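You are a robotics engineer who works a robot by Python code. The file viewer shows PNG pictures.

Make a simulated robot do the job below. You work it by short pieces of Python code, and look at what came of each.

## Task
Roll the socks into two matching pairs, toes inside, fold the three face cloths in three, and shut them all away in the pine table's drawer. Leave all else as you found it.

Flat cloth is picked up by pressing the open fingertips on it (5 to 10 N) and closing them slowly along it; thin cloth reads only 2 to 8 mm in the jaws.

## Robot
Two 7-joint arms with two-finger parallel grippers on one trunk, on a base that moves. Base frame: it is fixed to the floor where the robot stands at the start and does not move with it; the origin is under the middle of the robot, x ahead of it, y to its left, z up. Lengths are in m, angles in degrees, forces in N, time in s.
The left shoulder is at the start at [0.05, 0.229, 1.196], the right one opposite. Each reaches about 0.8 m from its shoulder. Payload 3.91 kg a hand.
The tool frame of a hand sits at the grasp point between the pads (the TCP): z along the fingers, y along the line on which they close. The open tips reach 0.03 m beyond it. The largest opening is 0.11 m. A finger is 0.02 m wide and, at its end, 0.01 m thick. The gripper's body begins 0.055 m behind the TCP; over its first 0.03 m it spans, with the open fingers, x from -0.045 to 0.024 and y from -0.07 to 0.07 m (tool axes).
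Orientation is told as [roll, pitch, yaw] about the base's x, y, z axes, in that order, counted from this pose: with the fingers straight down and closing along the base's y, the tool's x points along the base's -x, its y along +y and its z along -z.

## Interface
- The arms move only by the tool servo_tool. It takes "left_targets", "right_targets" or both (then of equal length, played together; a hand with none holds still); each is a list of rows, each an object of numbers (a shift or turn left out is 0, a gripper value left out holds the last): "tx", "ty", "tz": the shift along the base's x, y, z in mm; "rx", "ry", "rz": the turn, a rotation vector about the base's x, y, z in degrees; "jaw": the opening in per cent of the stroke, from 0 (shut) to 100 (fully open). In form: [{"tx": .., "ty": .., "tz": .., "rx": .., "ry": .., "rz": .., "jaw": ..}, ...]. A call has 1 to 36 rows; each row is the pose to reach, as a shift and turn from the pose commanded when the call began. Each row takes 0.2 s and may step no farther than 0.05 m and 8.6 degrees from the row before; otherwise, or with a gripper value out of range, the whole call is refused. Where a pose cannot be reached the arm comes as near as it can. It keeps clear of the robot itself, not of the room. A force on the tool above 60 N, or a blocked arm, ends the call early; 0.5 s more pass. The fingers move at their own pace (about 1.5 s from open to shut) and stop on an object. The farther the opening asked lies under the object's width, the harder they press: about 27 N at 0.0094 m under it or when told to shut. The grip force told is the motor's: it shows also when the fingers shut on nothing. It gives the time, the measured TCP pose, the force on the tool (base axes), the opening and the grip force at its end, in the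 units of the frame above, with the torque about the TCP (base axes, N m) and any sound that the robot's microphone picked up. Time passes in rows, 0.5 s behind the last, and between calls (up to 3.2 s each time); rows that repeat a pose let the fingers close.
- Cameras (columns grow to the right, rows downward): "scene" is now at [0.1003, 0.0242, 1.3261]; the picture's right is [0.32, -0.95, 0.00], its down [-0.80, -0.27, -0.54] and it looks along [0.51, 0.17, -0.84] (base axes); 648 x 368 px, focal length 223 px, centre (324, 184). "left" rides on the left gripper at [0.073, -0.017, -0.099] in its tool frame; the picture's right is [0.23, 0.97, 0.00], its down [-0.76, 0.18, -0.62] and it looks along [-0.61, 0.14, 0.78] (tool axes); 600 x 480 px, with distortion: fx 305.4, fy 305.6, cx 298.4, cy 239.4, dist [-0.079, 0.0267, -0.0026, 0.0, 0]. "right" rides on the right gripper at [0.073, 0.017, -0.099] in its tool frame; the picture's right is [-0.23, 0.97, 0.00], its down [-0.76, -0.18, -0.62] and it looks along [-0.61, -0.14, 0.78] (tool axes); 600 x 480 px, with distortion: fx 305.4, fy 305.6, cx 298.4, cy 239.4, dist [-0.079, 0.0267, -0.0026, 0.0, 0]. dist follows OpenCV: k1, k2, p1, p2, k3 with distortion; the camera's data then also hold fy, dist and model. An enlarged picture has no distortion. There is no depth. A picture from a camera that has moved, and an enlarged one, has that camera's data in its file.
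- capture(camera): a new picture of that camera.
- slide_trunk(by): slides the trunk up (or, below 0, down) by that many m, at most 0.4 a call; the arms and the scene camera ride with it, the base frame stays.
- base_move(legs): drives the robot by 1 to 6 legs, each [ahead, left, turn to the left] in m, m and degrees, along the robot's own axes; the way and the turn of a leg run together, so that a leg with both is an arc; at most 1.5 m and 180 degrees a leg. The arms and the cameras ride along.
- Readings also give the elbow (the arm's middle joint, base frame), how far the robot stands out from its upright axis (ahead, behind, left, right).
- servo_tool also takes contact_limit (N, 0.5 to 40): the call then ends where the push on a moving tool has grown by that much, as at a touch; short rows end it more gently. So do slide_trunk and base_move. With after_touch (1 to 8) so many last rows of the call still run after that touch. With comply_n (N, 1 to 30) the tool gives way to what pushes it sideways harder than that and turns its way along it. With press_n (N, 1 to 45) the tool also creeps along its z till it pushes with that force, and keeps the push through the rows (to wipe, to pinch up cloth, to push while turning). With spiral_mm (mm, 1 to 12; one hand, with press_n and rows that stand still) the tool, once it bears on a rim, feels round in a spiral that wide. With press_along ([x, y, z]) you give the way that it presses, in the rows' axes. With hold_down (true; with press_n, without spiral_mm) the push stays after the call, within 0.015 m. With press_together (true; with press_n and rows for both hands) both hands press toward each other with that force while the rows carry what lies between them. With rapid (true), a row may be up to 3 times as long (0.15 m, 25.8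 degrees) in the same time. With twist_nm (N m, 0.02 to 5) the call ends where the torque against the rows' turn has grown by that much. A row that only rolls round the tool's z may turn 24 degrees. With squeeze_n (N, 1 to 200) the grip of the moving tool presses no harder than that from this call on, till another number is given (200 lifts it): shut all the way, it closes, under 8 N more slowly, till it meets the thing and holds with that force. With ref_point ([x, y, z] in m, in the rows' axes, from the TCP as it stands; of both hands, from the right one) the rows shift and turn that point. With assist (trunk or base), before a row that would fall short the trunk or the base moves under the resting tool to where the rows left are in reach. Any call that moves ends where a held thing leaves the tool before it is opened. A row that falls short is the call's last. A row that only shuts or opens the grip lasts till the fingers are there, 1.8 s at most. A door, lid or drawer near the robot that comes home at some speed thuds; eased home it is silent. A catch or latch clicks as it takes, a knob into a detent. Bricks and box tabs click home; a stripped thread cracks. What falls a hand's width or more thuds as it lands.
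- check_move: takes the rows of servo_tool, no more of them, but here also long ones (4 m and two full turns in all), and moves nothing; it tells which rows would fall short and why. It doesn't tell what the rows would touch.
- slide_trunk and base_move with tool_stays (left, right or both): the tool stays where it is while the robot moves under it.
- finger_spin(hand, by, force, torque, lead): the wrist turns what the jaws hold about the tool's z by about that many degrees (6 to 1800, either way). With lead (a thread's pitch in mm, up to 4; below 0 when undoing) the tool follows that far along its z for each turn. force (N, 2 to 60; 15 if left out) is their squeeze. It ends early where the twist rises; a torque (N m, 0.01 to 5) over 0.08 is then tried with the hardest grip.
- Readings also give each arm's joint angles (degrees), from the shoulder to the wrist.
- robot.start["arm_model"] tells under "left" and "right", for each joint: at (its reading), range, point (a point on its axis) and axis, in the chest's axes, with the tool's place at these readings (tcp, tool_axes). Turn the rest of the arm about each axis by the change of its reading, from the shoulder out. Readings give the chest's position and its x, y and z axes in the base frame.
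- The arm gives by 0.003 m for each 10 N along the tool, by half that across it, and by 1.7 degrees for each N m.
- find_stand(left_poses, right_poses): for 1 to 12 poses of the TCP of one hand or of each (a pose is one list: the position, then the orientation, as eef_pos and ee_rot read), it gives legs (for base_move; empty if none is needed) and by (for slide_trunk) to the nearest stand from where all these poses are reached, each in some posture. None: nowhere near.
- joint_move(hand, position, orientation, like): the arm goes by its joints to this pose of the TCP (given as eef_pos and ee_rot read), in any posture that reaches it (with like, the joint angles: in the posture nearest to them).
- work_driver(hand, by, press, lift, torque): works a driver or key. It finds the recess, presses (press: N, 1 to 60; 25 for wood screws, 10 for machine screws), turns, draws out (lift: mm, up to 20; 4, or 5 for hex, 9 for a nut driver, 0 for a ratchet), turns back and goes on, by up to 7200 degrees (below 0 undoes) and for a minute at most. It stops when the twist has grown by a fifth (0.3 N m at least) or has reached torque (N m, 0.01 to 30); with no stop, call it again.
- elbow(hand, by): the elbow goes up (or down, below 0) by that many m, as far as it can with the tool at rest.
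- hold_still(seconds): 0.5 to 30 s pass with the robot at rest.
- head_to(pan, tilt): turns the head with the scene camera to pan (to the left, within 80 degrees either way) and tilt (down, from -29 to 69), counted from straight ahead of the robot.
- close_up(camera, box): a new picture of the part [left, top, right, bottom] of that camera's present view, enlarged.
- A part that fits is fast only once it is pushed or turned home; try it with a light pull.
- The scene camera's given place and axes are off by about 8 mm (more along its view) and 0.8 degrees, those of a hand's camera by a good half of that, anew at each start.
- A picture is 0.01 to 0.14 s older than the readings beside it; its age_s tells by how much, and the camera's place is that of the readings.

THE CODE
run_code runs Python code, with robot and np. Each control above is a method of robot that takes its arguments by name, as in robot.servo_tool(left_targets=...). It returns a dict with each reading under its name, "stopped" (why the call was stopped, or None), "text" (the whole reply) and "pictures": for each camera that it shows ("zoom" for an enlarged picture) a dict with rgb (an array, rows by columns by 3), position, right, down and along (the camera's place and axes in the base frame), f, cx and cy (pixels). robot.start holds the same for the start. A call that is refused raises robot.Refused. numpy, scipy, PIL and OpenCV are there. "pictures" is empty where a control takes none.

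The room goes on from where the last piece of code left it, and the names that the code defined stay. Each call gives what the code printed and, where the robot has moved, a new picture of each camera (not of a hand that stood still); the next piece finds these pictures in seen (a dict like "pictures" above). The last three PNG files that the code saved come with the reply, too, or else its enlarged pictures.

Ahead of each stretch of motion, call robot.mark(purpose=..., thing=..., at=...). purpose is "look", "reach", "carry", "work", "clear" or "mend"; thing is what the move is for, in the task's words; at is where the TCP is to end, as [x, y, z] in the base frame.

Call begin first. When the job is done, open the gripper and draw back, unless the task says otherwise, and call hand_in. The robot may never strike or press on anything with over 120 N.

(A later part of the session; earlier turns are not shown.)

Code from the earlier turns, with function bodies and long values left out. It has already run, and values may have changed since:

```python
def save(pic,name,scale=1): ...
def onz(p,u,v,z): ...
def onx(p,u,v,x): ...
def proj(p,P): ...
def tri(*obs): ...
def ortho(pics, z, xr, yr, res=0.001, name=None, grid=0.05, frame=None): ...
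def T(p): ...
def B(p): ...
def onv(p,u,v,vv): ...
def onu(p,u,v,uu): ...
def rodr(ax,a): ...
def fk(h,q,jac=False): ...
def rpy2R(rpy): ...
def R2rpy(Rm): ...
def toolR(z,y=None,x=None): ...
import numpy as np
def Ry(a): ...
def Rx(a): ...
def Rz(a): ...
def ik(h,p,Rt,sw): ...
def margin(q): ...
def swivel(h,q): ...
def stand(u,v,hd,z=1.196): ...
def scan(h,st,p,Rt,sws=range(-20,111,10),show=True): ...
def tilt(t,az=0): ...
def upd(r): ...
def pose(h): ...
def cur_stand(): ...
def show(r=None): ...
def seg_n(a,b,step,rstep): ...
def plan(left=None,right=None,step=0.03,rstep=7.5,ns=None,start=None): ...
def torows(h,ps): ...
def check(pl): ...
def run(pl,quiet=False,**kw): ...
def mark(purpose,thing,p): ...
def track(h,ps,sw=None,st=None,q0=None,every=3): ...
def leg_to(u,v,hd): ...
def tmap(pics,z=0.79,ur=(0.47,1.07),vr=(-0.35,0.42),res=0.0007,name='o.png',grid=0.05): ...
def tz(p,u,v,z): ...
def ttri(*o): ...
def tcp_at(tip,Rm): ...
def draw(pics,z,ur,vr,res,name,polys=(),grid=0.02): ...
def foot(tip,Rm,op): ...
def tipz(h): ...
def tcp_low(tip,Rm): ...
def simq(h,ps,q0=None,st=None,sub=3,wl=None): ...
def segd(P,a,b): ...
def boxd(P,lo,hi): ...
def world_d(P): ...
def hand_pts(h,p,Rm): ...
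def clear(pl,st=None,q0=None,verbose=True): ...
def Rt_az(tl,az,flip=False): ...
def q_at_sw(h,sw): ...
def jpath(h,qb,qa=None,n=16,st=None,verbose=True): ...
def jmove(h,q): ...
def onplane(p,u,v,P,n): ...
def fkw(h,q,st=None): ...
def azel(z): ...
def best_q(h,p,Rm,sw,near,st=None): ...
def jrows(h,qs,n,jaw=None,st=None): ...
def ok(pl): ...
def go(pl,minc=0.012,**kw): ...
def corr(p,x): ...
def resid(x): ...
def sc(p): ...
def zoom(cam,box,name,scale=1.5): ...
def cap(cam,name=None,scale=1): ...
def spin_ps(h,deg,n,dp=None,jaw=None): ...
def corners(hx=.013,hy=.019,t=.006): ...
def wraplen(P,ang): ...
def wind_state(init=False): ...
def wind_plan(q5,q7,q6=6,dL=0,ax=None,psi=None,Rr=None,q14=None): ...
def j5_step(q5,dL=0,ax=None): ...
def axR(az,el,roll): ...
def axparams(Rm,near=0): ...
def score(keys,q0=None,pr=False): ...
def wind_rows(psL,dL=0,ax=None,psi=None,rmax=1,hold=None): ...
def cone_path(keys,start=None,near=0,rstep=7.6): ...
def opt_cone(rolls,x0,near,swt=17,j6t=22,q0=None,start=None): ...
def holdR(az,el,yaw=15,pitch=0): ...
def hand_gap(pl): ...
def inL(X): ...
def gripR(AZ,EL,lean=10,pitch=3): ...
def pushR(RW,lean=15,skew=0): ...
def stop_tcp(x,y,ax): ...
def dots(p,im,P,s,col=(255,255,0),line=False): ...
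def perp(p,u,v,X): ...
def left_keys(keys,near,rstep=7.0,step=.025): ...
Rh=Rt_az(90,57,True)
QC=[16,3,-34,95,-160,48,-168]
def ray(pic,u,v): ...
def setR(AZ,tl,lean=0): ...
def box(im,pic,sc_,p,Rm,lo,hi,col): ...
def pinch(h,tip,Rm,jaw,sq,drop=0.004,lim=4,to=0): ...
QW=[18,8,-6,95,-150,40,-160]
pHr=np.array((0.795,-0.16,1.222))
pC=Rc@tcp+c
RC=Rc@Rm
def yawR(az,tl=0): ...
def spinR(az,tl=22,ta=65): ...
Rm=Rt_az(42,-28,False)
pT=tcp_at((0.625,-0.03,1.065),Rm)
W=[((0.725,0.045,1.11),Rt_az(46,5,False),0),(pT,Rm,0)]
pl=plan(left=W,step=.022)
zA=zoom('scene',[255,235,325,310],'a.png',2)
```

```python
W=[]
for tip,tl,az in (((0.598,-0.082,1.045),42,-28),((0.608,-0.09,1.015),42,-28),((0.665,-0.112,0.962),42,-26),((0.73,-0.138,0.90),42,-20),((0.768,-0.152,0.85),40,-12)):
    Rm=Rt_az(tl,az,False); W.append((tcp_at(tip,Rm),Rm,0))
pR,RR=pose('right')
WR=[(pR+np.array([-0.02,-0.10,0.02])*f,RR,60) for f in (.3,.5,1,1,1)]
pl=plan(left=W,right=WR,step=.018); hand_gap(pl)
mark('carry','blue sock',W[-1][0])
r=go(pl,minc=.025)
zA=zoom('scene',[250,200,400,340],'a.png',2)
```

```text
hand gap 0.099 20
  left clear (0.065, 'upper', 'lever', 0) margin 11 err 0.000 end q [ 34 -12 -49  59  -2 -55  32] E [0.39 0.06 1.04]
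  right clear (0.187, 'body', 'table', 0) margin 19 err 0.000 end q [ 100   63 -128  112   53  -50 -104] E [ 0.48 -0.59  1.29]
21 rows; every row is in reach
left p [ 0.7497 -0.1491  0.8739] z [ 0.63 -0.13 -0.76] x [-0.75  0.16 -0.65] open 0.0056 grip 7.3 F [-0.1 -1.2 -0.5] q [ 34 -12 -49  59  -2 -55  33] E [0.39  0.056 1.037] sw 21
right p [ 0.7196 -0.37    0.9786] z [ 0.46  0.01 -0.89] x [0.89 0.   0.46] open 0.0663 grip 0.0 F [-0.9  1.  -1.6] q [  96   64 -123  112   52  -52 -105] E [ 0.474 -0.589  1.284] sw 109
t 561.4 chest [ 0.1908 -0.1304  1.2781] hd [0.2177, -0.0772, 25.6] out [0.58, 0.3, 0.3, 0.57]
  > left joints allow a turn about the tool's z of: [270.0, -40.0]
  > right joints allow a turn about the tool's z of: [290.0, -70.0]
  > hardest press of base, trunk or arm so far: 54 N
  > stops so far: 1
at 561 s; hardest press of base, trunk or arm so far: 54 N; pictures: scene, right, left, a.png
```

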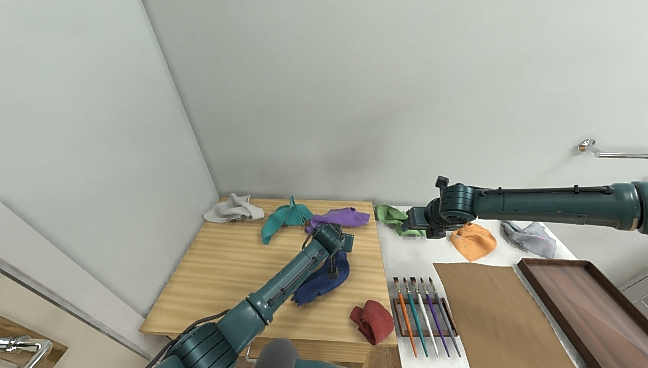

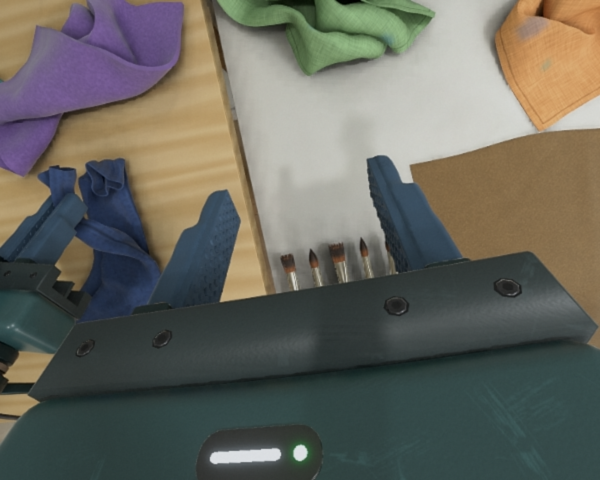

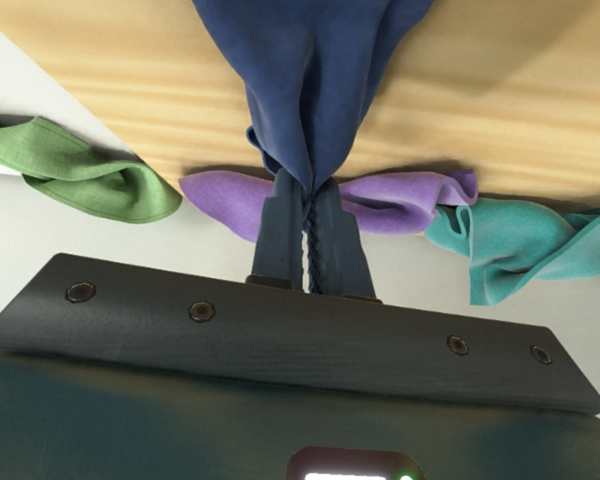

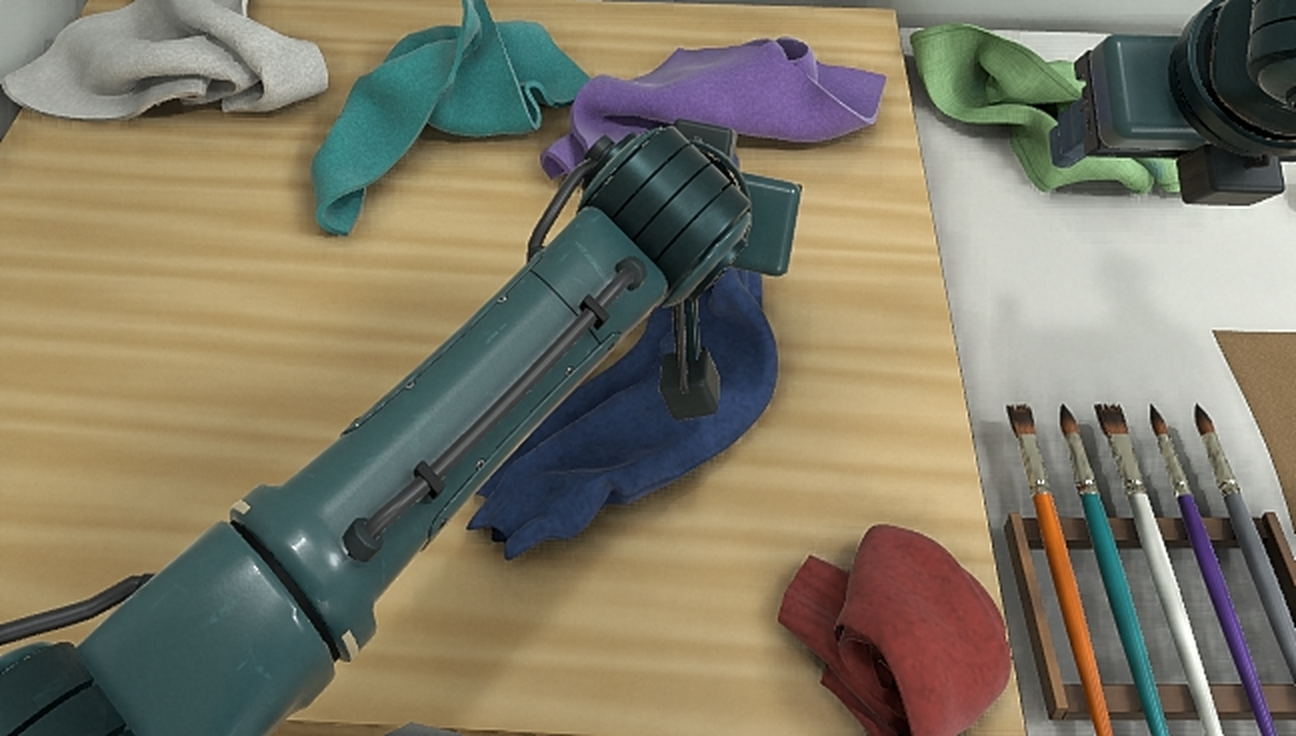

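```python
Rm=Rt_az(34,-5,False); pe=tcp_low((0.784,-0.155,0.813),Rm)
mark('carry','blue sock',pe)
pl=plan(left=[(pe+[-0.003,0,0.012],Rm,0),(pe,Rm,0)],step=.012); r=go(pl,quiet=True,minc=.012)
mark('clear','blue sock',(0.70,-0.05,0.98))
pl=plan(left=[(pe,Rm,18),(pe+[0,0,.006],Rm,42),(pe+[-0.012,0.005,0.06],Rm,55),((0.69,-0.03,0.99),Rt_az(50,-10,False),62)],ns=[2,3,0,0],step=.025); r=go(pl,minc=.012)
zA=zoom('scene',[270,215,380,320],'a.png',2)
```

```text
left clear (0.064, 'cam', 'table', 3) margin 2 err 0.001 end q [ 42 -21 -47  36  -3 -51  39] E [0.42 0.02 1.07]
4 rows; every row is in reach
  left clear (0.041, 'upper', 'lever', 14) margin 7 err 0.001 end q [ 49  25 -74 106  12 -67  60] E [0.4  0.26 1.09]
15 rows; every row is in reach
left p [ 0.6899 -0.0308  0.9904] z [ 0.75 -0.13 -0.64] x [-0.63  0.11 -0.76] open 0.0685 grip 0.0 F [ 0.  -1.7 -0.7] q [ 49  25 -74 106  12 -68  60] E [0.399 0.255 1.092] sw 62
right p [ 0.7197 -0.3703  0.9785] z [ 0.46  0.01 -0.89] x [0.89 0.   0.46] open 0.0663 grip 0.1 F [-0.9  1.3 -1.5] q [  96   64 -123  112   52  -52 -106] E [ 0.474 -0.589  1.283] sw 109
t 567.1 chest [ 0.1911 -0.1306  1.2771] hd [0.2177, -0.0772, 25.6] out [0.55, 0.3, 0.41, 0.57]
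  > left joints allow a turn about the tool's z of: [300.0, -140.0]
  > hardest press of base, trunk or arm so far: 54 N
  > stops so far: 1
at 567 s; hardest press of base, trunk or arm so far: 54 N; pictures: scene, left, a.png
```

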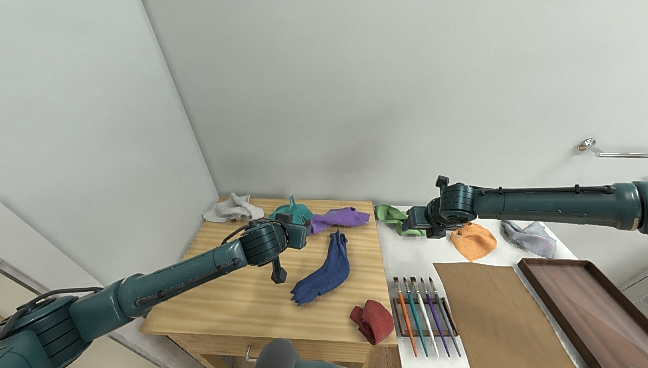

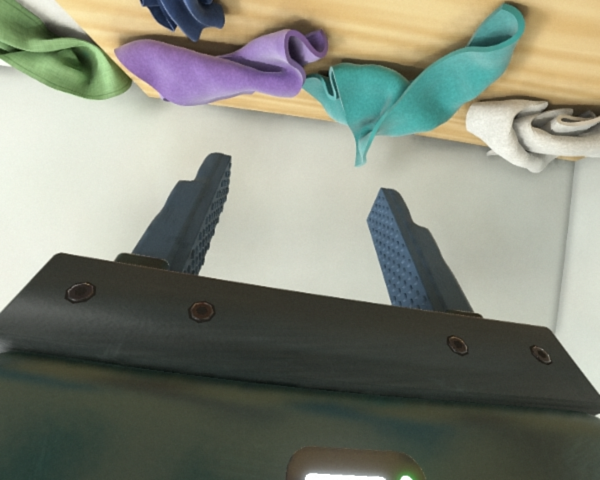

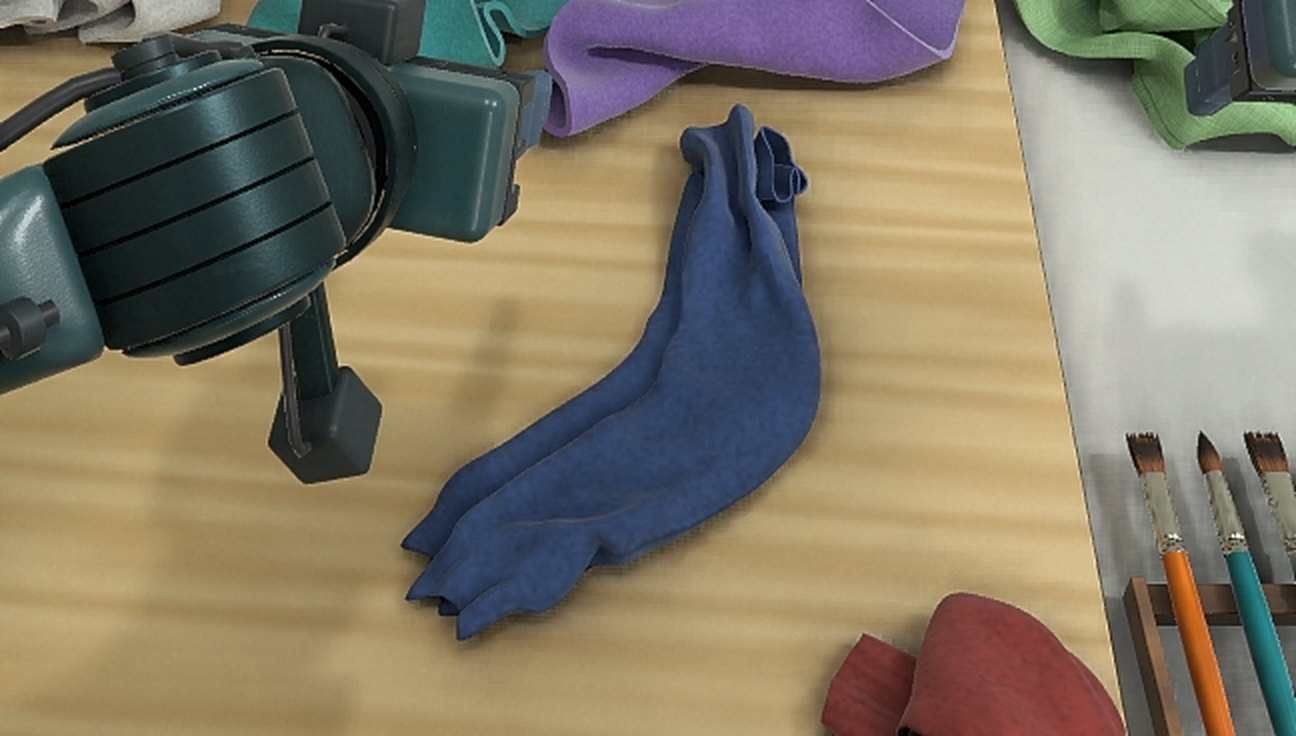

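```python
tmap([zA],0.81,(0.52,0.87),(-0.26,0.06),0.0004,'a.png',0.02)
```

```text
at 567 s; hardest press of base, trunk or arm so far: 54 N; pictures: a.png
```

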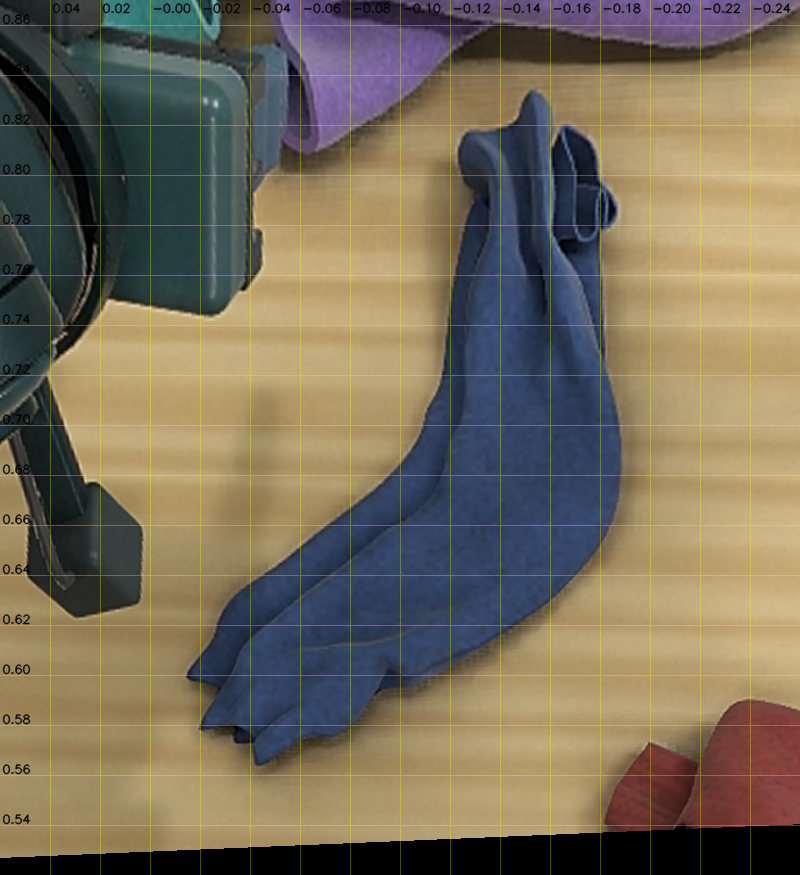

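```python
jpath('left',QW)
Rp=Rt_az(28,0,True); pp=tcp_low((0.778,-0.152,0.803),Rp)
pl=plan(right=[((0.745,-0.22,0.93),Rp,70),(pp+[0,0,.05],Rp,70),(pp,Rp,70)]); clear(pl)
```

```text
[ 0.69 -0.03  0.99] z [ 0.75 -0.13 -0.64] x [-0.63  0.11 -0.77]
   [ 0.75 -0.03  1.12] z [ 0.98 -0.21 -0.07] x [ 0.12  0.74 -0.66]
   [ 0.76 -0.02  1.21] z [ 0.89 -0.26  0.37] x [0.13 0.93 0.35]
   [0.75 0.   1.23] z [ 0.8  -0.39  0.46] x [-0.46  0.09  0.88]
   [0.77 0.05 1.16] z [ 0.88 -0.42  0.2 ] x [-0.46 -0.86  0.21]
   [0.77 0.15 1.03] z [ 0.95 -0.17 -0.27] x [-0.32 -0.58 -0.75]
left clear (0.039, 'upper', 'lever', 2)
  right clear (0.061, 'body', 'table', 10) margin 25 err 0.000 end q [  73   17 -118   71   48  -50  -87] E [ 0.57 -0.37  1.18]
at 567 s; hardest press of base, trunk or arm so far: 54 N; pictures: none, as the robot has not moved
```

```python
mark('reach','blue socks',(0.77,0.15,1.03))
r=jmove('left',QW)
mark('reach','blue socks',pp)
pl=plan(right=[((0.745,-0.22,0.93),Rp,70),(pp+[0,0,.05],Rp,70)]); r=go(pl)
cr=cap('right')
draw([cr],0.808,(0.70,0.87),(-0.25,-0.06),0.00025,'a.png',foot((0.778,-0.152,0.803),Rp,0.077))
```

```text
left p [0.77   0.1495 1.0333] z [ 0.95 -0.17 -0.27] x [-0.32 -0.58 -0.75] open 0.0685 grip 0.1 F [-0.4 -2.  -1. ] q [  27   32  -34   95 -163   29 -116] E [0.308 0.281 1.047] sw 46
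right p [ 0.7199 -0.3699  0.9784] z [ 0.46  0.   -0.89] x [0.89 0.01 0.46] open 0.0663 grip 0.0 F [-1.3  1.4 -1.4] q [  96   64 -123  112   52  -52 -105] E [ 0.476 -0.588  1.284] sw 109
t 571.6 chest [ 0.1909 -0.1312  1.278 ] hd [0.2177, -0.0771, 25.6] out [0.66, 0.3, 0.46, 0.57]
  > the left forearm leant on something, up to 8 N
  > hardest press of base, trunk or arm so far: 54 N
  > stops so far: 1
  right clear (0.111, 'body', 'table', 8) margin 24 err 0.000 end q [  79   21 -117   79   51  -54  -88] E [ 0.58 -0.39  1.21]
9 rows; every row is in reach
left p [0.7698 0.1488 1.0334] z [ 0.95 -0.17 -0.27] x [-0.32 -0.58 -0.75] open 0.0685 grip 0.0 F [-0.6 -1.7 -0.7] q [  27   32  -34   95 -163   28 -116] E [0.308 0.281 1.047] sw 46
right p [ 0.7633 -0.1521  0.8849] z [ 0.47  0.   -0.88] x [ 0.88 -0.01  0.47] open 0.0755 grip 0.0 F [-1.   1.1 -1.6] q [  78   21 -116   80   50  -55  -88] E [ 0.58 -0.39  1.21] sw 107
t 573.9 chest [ 0.1904 -0.1309  1.278 ] hd [0.2177, -0.0772, 25.6] out [0.66, 0.3, 0.46, 0.4]
  > right joints allow a turn about the tool's z of: [320.0, -100.0]
  > the left forearm leant on something, up to 6 N
  > hardest press of base, trunk or arm so far: 54 N
  > stops so far: 1
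at 574 s; hardest press of base, trunk or arm so far: 54 N; pictures: scene, right, left, a.png
```

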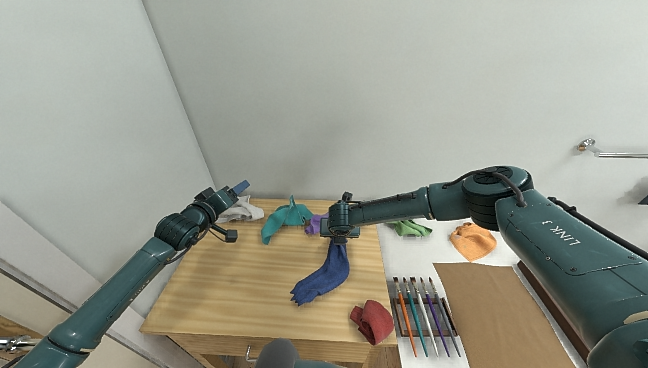

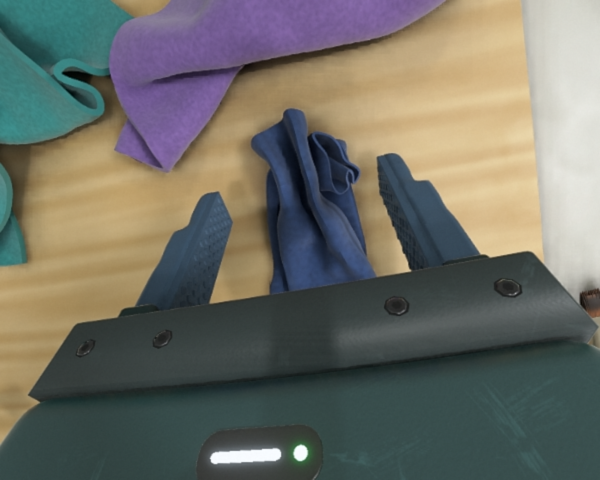

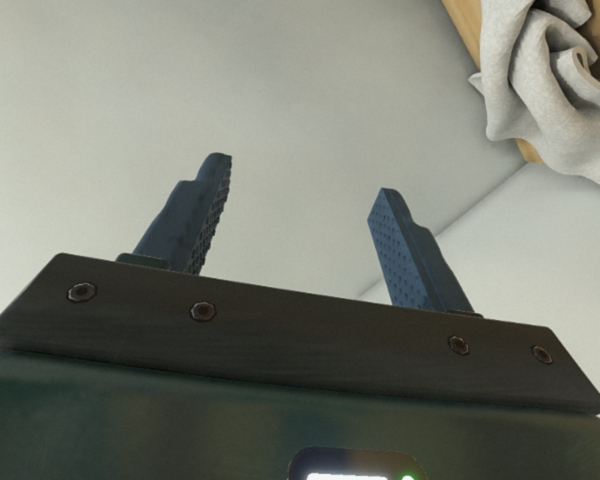

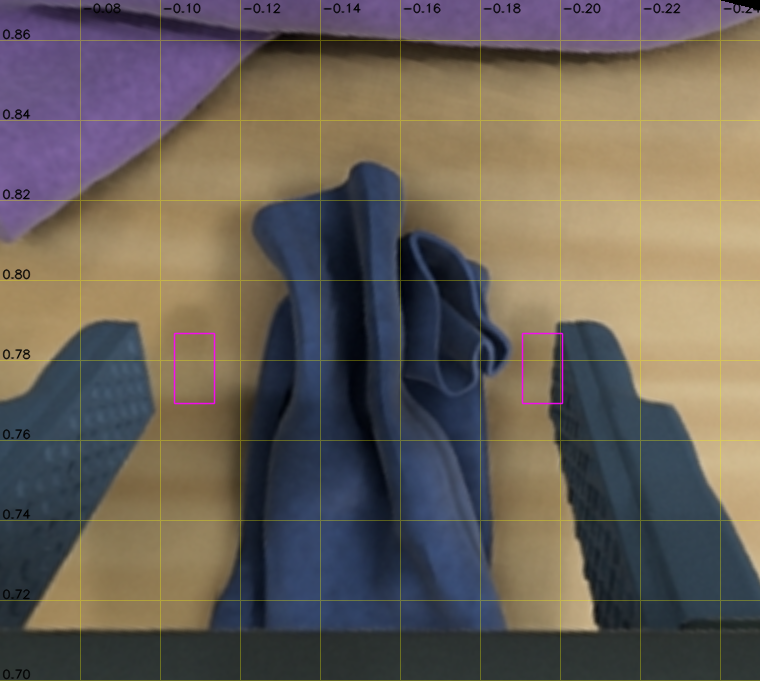

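```python
print('sw QC',swivel('left',np.array(QC,float)),'QW',swivel('left',np.array(QW,float)))
pL,RL=pose('left')
def trend(pl):
    c,Rc=cur_stand(); o=simq('left',pl['left'],None,(c,Rc),sub=2); S=c+Rc@np.array([.05,.229,0]); f=np.linspace(0,1,12)[:,None]
    for q,E,W,ep,er in o[::2]:
        print(np.round(q).astype(int),np.round(E,3),'up %.3f fore %.3f'%(world_d(S+(E-S)*f)['lever'].min()-.062,world_d(E+(W-E)*f)['lever'].min()-.055),'sw %.0f'%swivel('left',q))
for d in ([0,-.12,0.01],[0.03,-.12,0.02],[0.04,-.08,0.03]):
    print(d); trend(plan(left=[(pL+d,RL,62)],step=.015))
```

```text
sw QC 13.213363314279126 QW 10.494464670836583
[0, -0.12, 0.01]
[  25   28  -30   96 -163   31 -121] [0.309 0.26  1.033] up 0.004 fore 0.011 sw 40
[  21   16  -22   97 -163   36 -135] [0.308 0.204 1.005] up 0.056 fore 0.063 sw 25
[  17   -2   -9   97 -163   41 -156] [0.308 0.111 0.987] up 0.150 fore 0.155 sw 1
[  15  -12   -2   97 -163   43 -168] [0.308 0.058 0.991] up 0.196 fore 0.192 sw -12
[  14  -12   -3   96 -163   41 -168] [0.305 0.057 0.99 ] up 0.197 fore 0.195 sw -12
[0.03, -0.12, 0.02]
[  26   28  -31   95 -163   31 -121] [0.312 0.261 1.035] up 0.004 fore 0.011 sw 41
[  23   17  -23   95 -163   35 -133] [0.318 0.208 1.011] up 0.052 fore 0.059 sw 26
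[  20   -2   -9   94 -163   41 -156] [0.324 0.111 0.994] up 0.149 fore 0.155 sw 1
[  20   -9   -4   92 -163   42 -165] [0.33  0.075 0.998] up 0.183 fore 0.183 sw -8
[  21   -9   -5   90 -163   40 -165] [0.334 0.075 0.999] up 0.183 fore 0.185 sw -8
[0.04, -0.08, 0.03]
[  27   29  -32   95 -163   31 -119] [0.315 0.265 1.039] up 0.001 fore 0.008 sw 42
[  26   20  -27   93 -163   35 -128] [0.327 0.227 1.023] up 0.034 fore 0.041 sw 32
[  24    7  -16   92 -163   39 -144] [0.337 0.159 1.005] up 0.101 fore 0.108 sw 14
[  24  -11    0   89 -163   44 -168] [0.351 0.069 1.009] up 0.189 fore 0.188 sw -11
at 574 s; hardest press of base, trunk or arm so far: 54 N; pictures: none, as the robot has not moved
```

```python
mark('mend','left arm off the door lever',pL+[0.0,-.065,0.01])
r=run(plan(left=[(pL+[0.0,-.065,0.01],RL,62)],step=.015))
z=zoom('scene',[0,300,110,368],'a.png',2)
```

```text
left p [0.7705 0.0849 1.0432] z [ 0.95 -0.17 -0.28] x [-0.32 -0.58 -0.74] open 0.0685 grip 0.0 F [-0.7 -1.6 -0.7] q [  18    3  -12   98 -164   41 -149] E [0.311 0.134 0.989] sw 7
right p [ 0.7638 -0.1524  0.8854] z [ 0.47  0.   -0.88] x [ 0.88 -0.01  0.47] open 0.0755 grip 0.1 F [-1.2  1.1 -1.4] q [  79   21 -116   80   50  -55  -88] E [ 0.58  -0.39   1.211] sw 107
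t 575.3 chest [ 0.1908 -0.1304  1.2782] hd [0.2177, -0.0772, 25.6] out [0.65, 0.3, 0.3, 0.4]
  > left joints allow a turn about the tool's z of: [20.0, -20.0]
  > the left forearm leant on something, up to 7 N
  > hardest press of base, trunk or arm so far: 54 N
  > stops so far: 1
at 575 s; hardest press of base, trunk or arm so far: 54 N; pictures: scene, left, a.png
```

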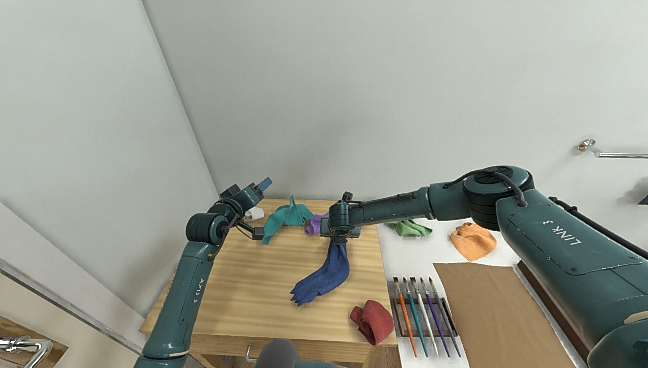

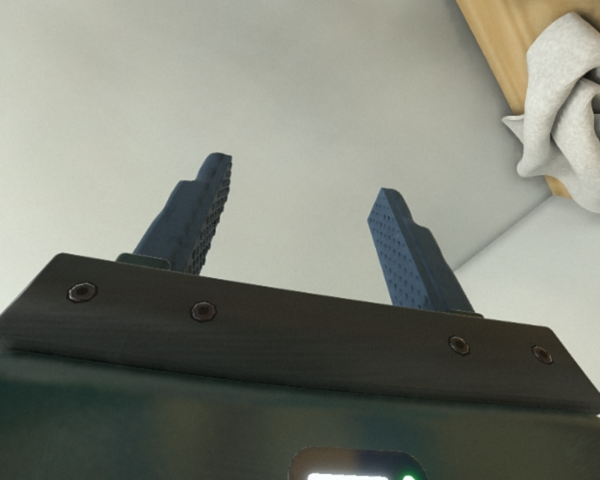

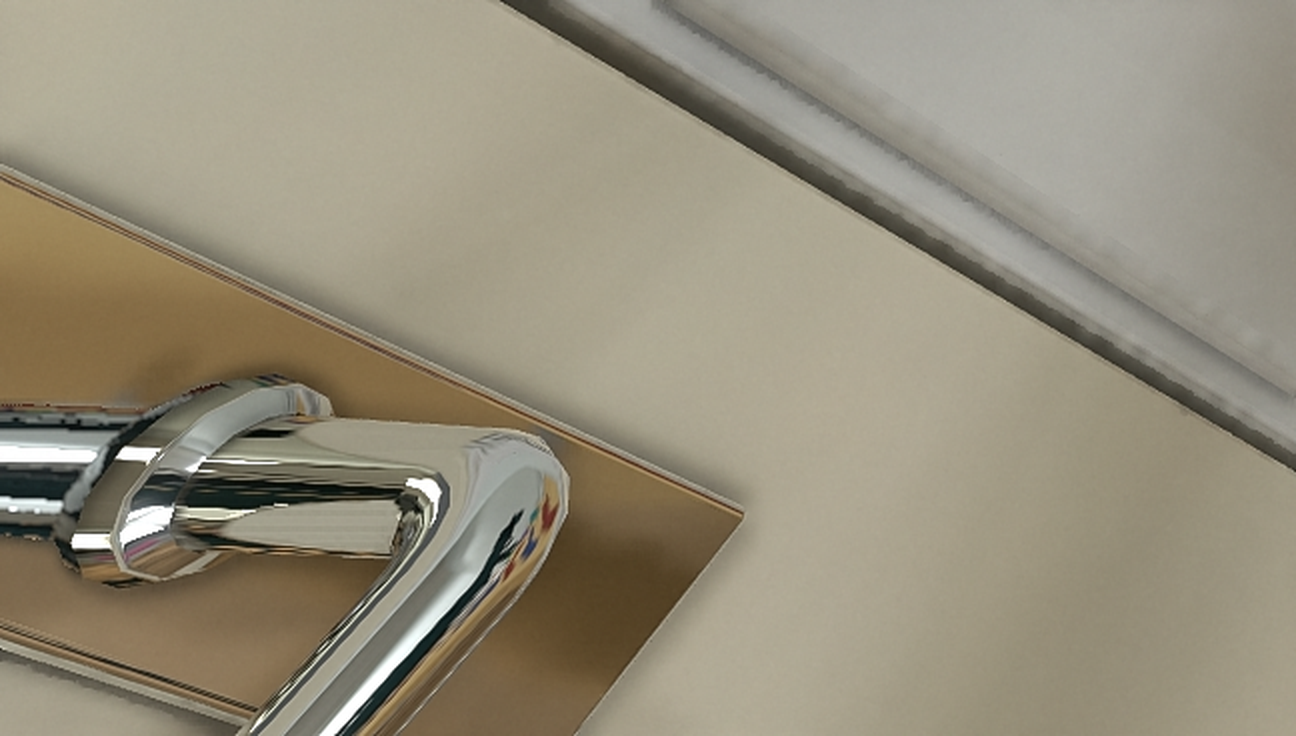

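```python
mark('reach','blue socks',pp)
r=pinch('right',(0.776,-0.152,0.803),Rp,70,16)
```

```text
touch True 0.8019
left p [0.7704 0.0848 1.0431] z [ 0.95 -0.17 -0.28] x [-0.32 -0.59 -0.74] open 0.0685 grip 0.1 F [-0.7 -1.7 -0.9] q [  18    3  -13   98 -164   41 -149] E [0.31  0.134 0.989] sw 7
right p [ 0.762  -0.1525  0.8341] z [ 0.47 -0.   -0.88] x [ 0.88 -0.    0.47] open 0.0069 grip 16.6 F [-0.8  1.3 -0.7] q [  72   18 -117   72   47  -50  -88] E [ 0.573 -0.375  1.178] sw 107
t 581.7 chest [ 0.1908 -0.1304  1.2782] hd [0.2177, -0.0772, 25.6] out [0.65, 0.3, 0.3, 0.38]
  > left_mean force: [-0.19, -1.82, -0.85]
  > right_mean force: [-1.12, 0.85, -0.88]
  > right joints allow a turn about the tool's z of: [320.0, -100.0]
  > hardest press of base, trunk or arm so far: 54 N
  > stops so far: 1
at 582 s; hardest press of base, trunk or arm so far: 54 N; pictures: scene, right
```

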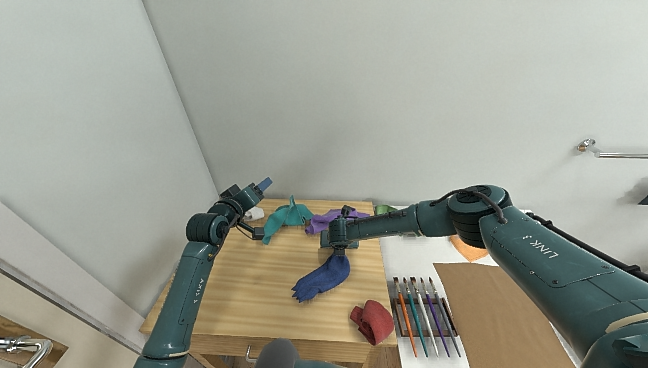

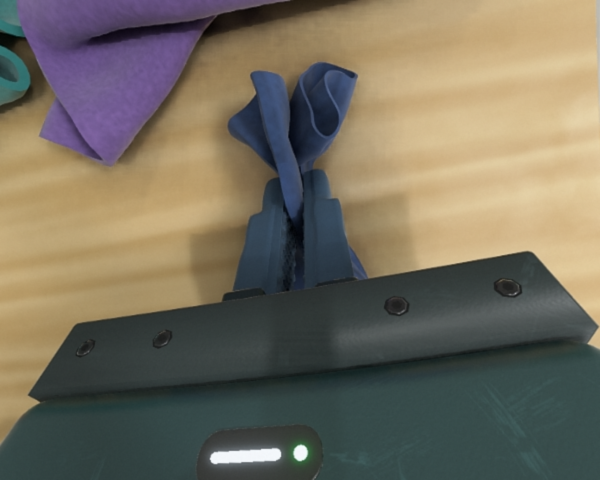

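```python
pL,RL=pose('left')
WR=[((0.765,-0.155,0.93),Rt_az(55,25,True),0),((0.78,-0.16,1.06),Rt_az(85,57,True),0),(pHr,Rh,0),(pHr,Rh,0)]
pC0=pC-0.03*RC[:,2]
WL=[(pL,RL,62),(pL+[-0.02,0,-0.01],RL,62),((0.72,0.02,1.0),axR(-22,-24,axparams(RC)[2]),62),(pC0,RC,62)]
print(axparams(RC),axparams(RL))
pl=plan(left=WL,right=WR,step=.025); hand_gap(pl); clear(pl); print(check({h:v[:36] for h,v in pl.items()})['text'])
```

```text
(np.float64(-32.890586866041524), np.float64(-31.051301358012275), np.float64(21.21182179317452)) (np.float64(-9.982305007235171), np.float64(-16.141224505708557), np.float64(39.20794067429063))
hand gap 0.123 2
  left clear (0.088, 'upper', 'lever', 17) margin -0 err 0.001 end q [  14    7  -35  103 -160   51 -165] E [0.29 0.15 0.98]
  right clear (0.072, 'body', 'table', 0) margin 28 err 0.004 end q [ 47  45 -41 102 -93  20 -22] E [ 0.49 -0.53  1.13]
23 rows; every row is in reach
every row is in reach
at 582 s; hardest press of base, trunk or arm so far: 54 N; pictures: scene
```

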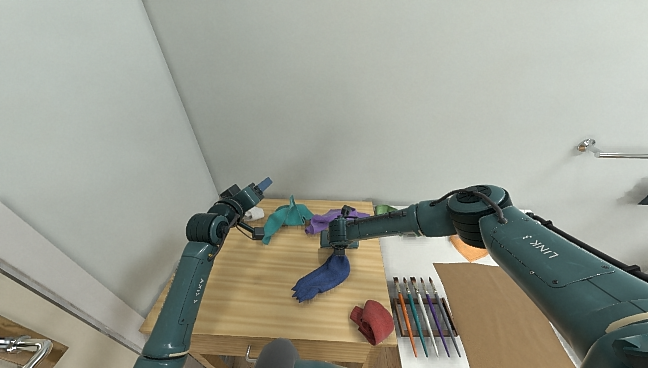

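```python
mark('work','blue socks',pHr)
r=run(pl)
zA=zoom('scene',[270,130,400,290],'a.png',2)
```

```text
left p [ 0.6801 -0.0718  0.9675] z [ 0.72 -0.46 -0.52] x [-0.6  -0.05 -0.8 ] open 0.0685 grip 0.1 F [-0.6 -1.3 -1.2] q [  20   15  -44  102 -160   48 -152] E [0.306 0.188 0.999] sw 29
right p [ 0.795  -0.1602  1.2215] z [ 0.54  0.84 -0.01] x [0. 0. 1.] open 0.0065 grip 16.1 F [-1.4  2.3 -2.2] q [ 56  51 -54 102 -88  12 -21] E [ 0.497 -0.543  1.17 ] sw 69
t 587.2 chest [ 0.1909 -0.1302  1.278 ] hd [0.2177, -0.0772, 25.6] out [0.62, 0.3, 0.36, 0.53]
  > left joints allow a turn about the tool's z of: [50.0, -60.0]
  > right joints allow a turn about the tool's z of: [350.0, -150.0]
  > hardest press of base, trunk or arm so far: 54 N
  > stops so far: 1
at 587 s; hardest press of base, trunk or arm so far: 54 N; pictures: scene, right, left, a.png
```

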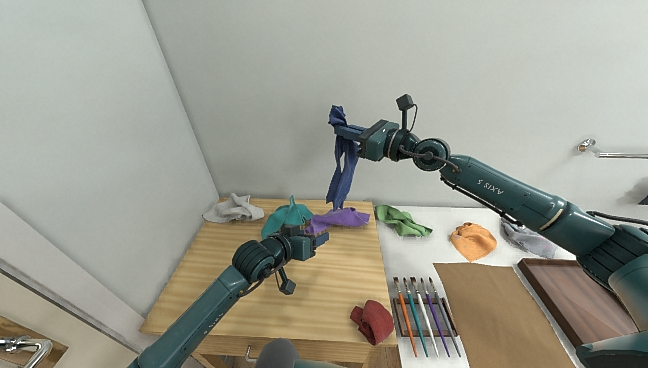

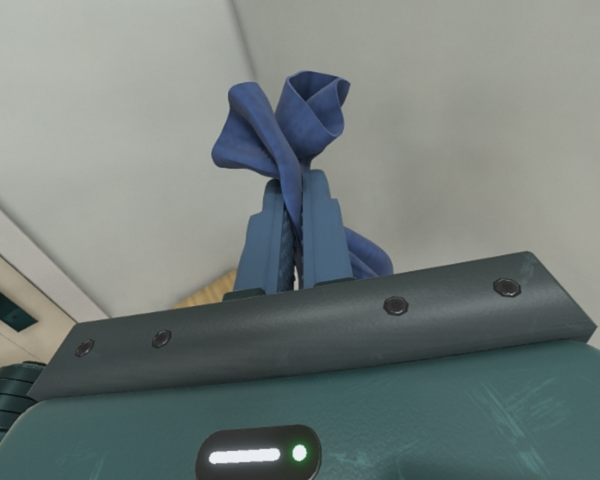

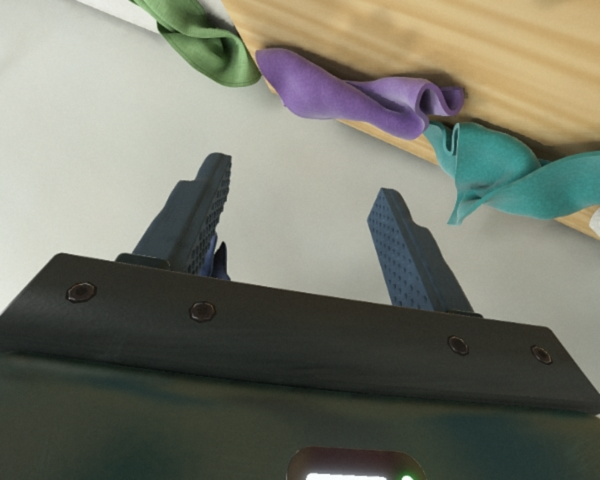

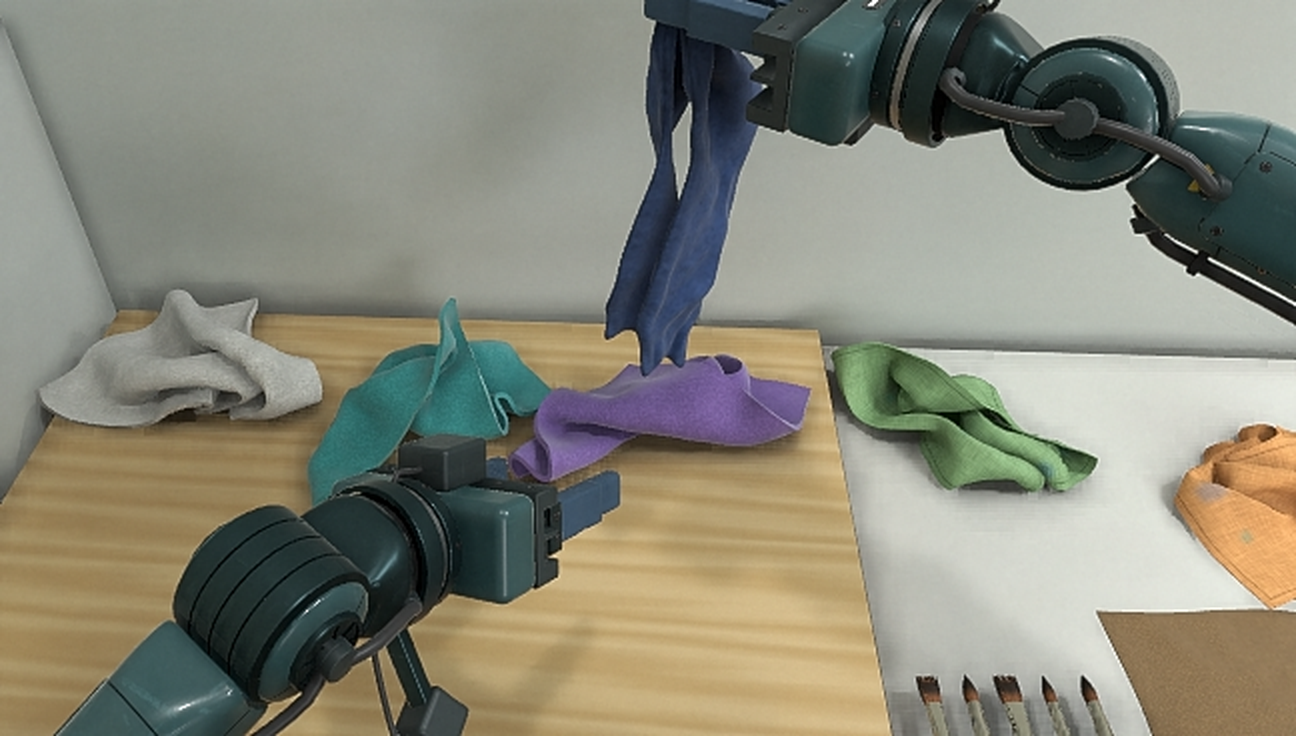

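```python
cl=cap('left')
for c in ((644,375),(683,365),(606,338)):
    print(c,ttri((zA,c[0]/2,c[1]/2),(cl,224,242)))
zl=zoom('left',[170,200,290,296],'a.png',2)
z2=zoom('scene',[318,180,358,215],'b.png',2)
```

```text
(644, 375) (array([ 0.7448, -0.1313,  0.9971]), np.float64(0.003))
(683, 365) (array([ 0.7595, -0.1474,  0.9978]), np.float64(0.012))
(606, 338) (array([ 0.7581, -0.1211,  1.0041]), np.float64(0.0128))
at 589 s; hardest press of base, trunk or arm so far: 54 N; pictures: a.png, b.png
```

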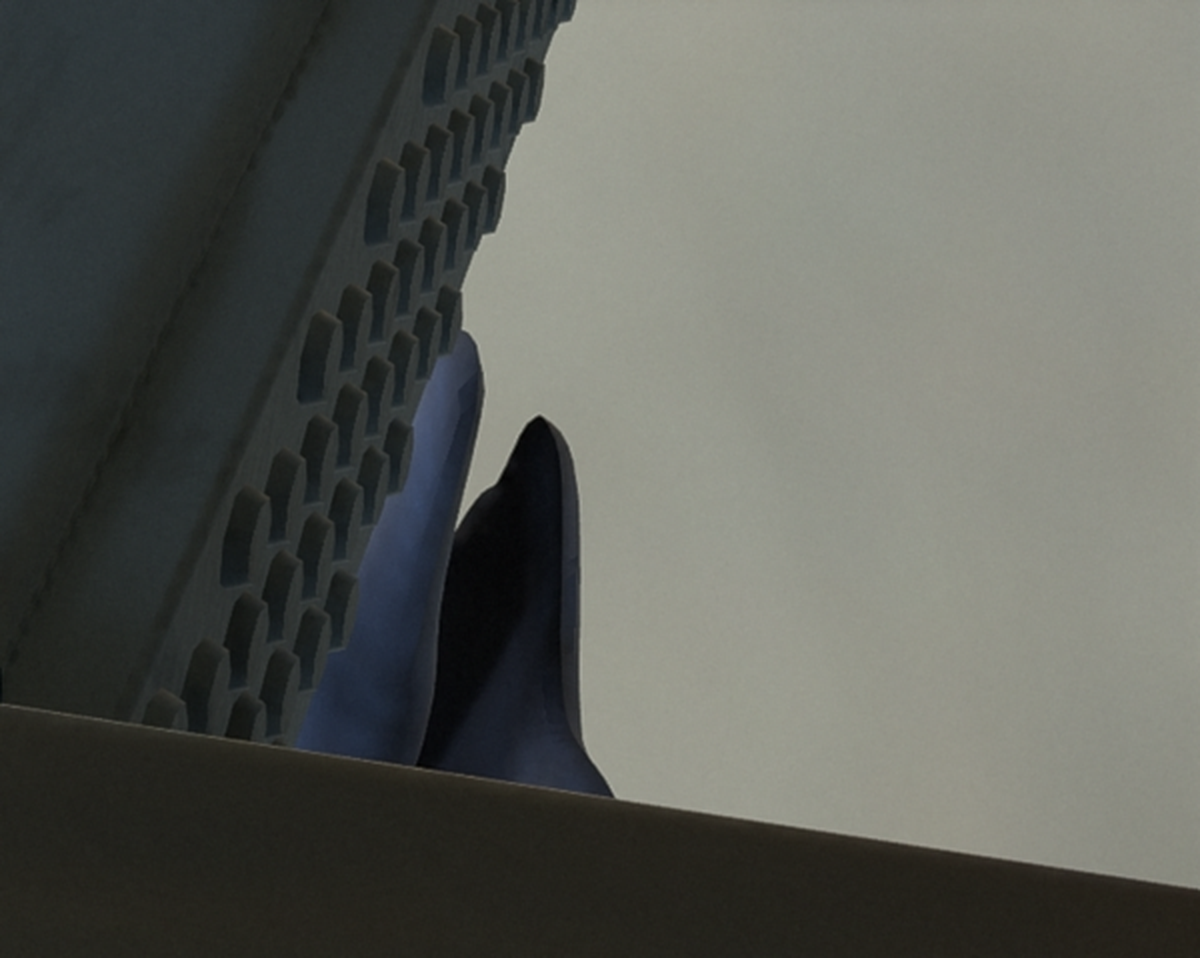

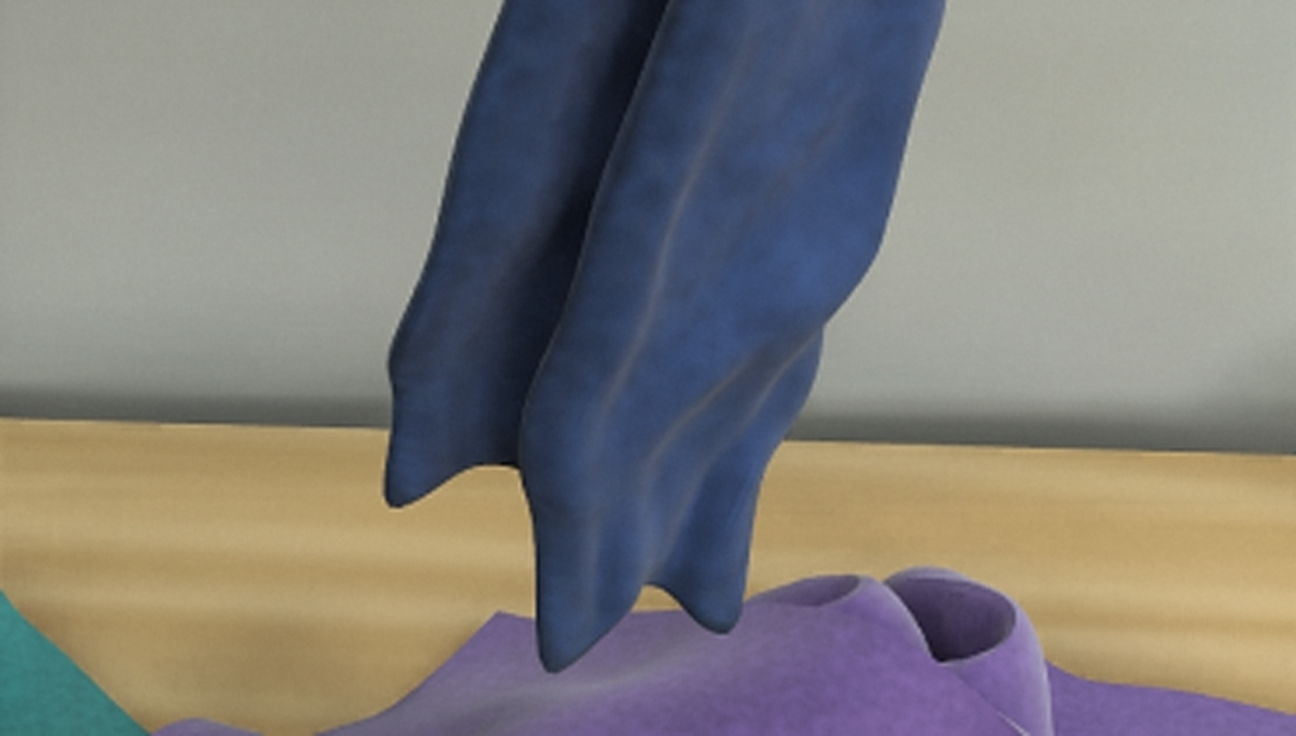

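```python
A1=ttri((z2,555/2,672/2),(zl,465/2,332/2)); B1=ttri((z2,395/2,506/2),(zl,540/2,416/2)); B1b=ttri((z2,555/2,672/2),(zl,540/2,416/2))
print(A1,B1,B1b)
for P in (A1[0],B1[0]): print(RC.T@(P-pC))
for z in (.985,.995,1.005): print('A2',np.round(RC.T@(tz(z2,722/2,632/2,z)-pC),3),tz(z2,722/2,632/2,z))
```

```text
(array([ 0.7417, -0.1336,  0.9957]), np.float64(0.0012)) (array([ 0.7562, -0.1212,  1.0039]), np.float64(0.0124)) (array([ 0.7427, -0.1303,  0.9971]), np.float64(0.0025))
[-0.0567 -0.0421  0.0285]
[-0.0725 -0.0286  0.029 ]
A2 [-0.059 -0.051  0.059] [ 0.7617 -0.1558  0.985 ]
A2 [-0.061 -0.057  0.046] [ 0.7517 -0.155   0.995 ]
A2 [-0.063 -0.063  0.033] [ 0.7417 -0.1543  1.005 ]
at 589 s; hardest press of base, trunk or arm so far: 54 N; pictures: none, as the robot has not moved
```

```python
pR,RR=pose('right')
d1=RC@np.array([0.015,0.030,-0.008]); d2=RC@np.array([0.062,0.036,-0.010])
pl=plan(left=[(pC-0.012*RC[:,2],RC,62),(pC,RC,62)],right=[(pR+d1,Rh,0),(pR+d2,Rh,0)],step=.011)
mark('work','blue socks',pR+d2)
r=go(pl)
cl=cap('left','a.png',2)
z2=zoom('scene',[295,205,345,255],'b.png',2)
```

```text
left clear (0.074, 'upper', 'lever', 0) margin 4 err 0.000 end q [  23   11  -45   95 -160   44 -154] E [0.32 0.17 1.  ]
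  right clear (0.207, 'body', 'back', 0) margin 38 err 0.000 end q [  44   45  -50  106 -116   11   -3] E [ 0.48 -0.52  1.12]
9 rows; every row is in reach
left p [ 0.7021 -0.0852  0.9528] z [ 0.72 -0.47 -0.51] x [-0.6  -0.05 -0.8 ] open 0.0685 grip 0.1 F [-0.6 -1.5 -1.2] q [  24   12  -46   95 -160   44 -152] E [0.325 0.178 1.004] sw 30
right p [ 0.7629 -0.1265  1.1659] z [0.54 0.84 0.  ] x [-0.01  0.    1.  ] open 0.0065 grip 15.4 F [-1.5  2.3 -2.1] q [  43   45  -49  106 -116   11   -4] E [ 0.481 -0.523  1.118] sw 63
t 590.9 chest [ 0.1909 -0.1302  1.2779] hd [0.2177, -0.0772, 25.6] out [0.6, 0.3, 0.35, 0.51]
  > left joints allow a turn about the tool's z of: [40.0, -60.0]
  > right joints allow a turn about the tool's z of: [220.0, -220.0]
  > hardest press of base, trunk or arm so far: 54 N
  > stops so far: 1
at 592 s; hardest press of base, trunk or arm so far: 54 N; pictures: scene, right, left, a.png, b.png
```

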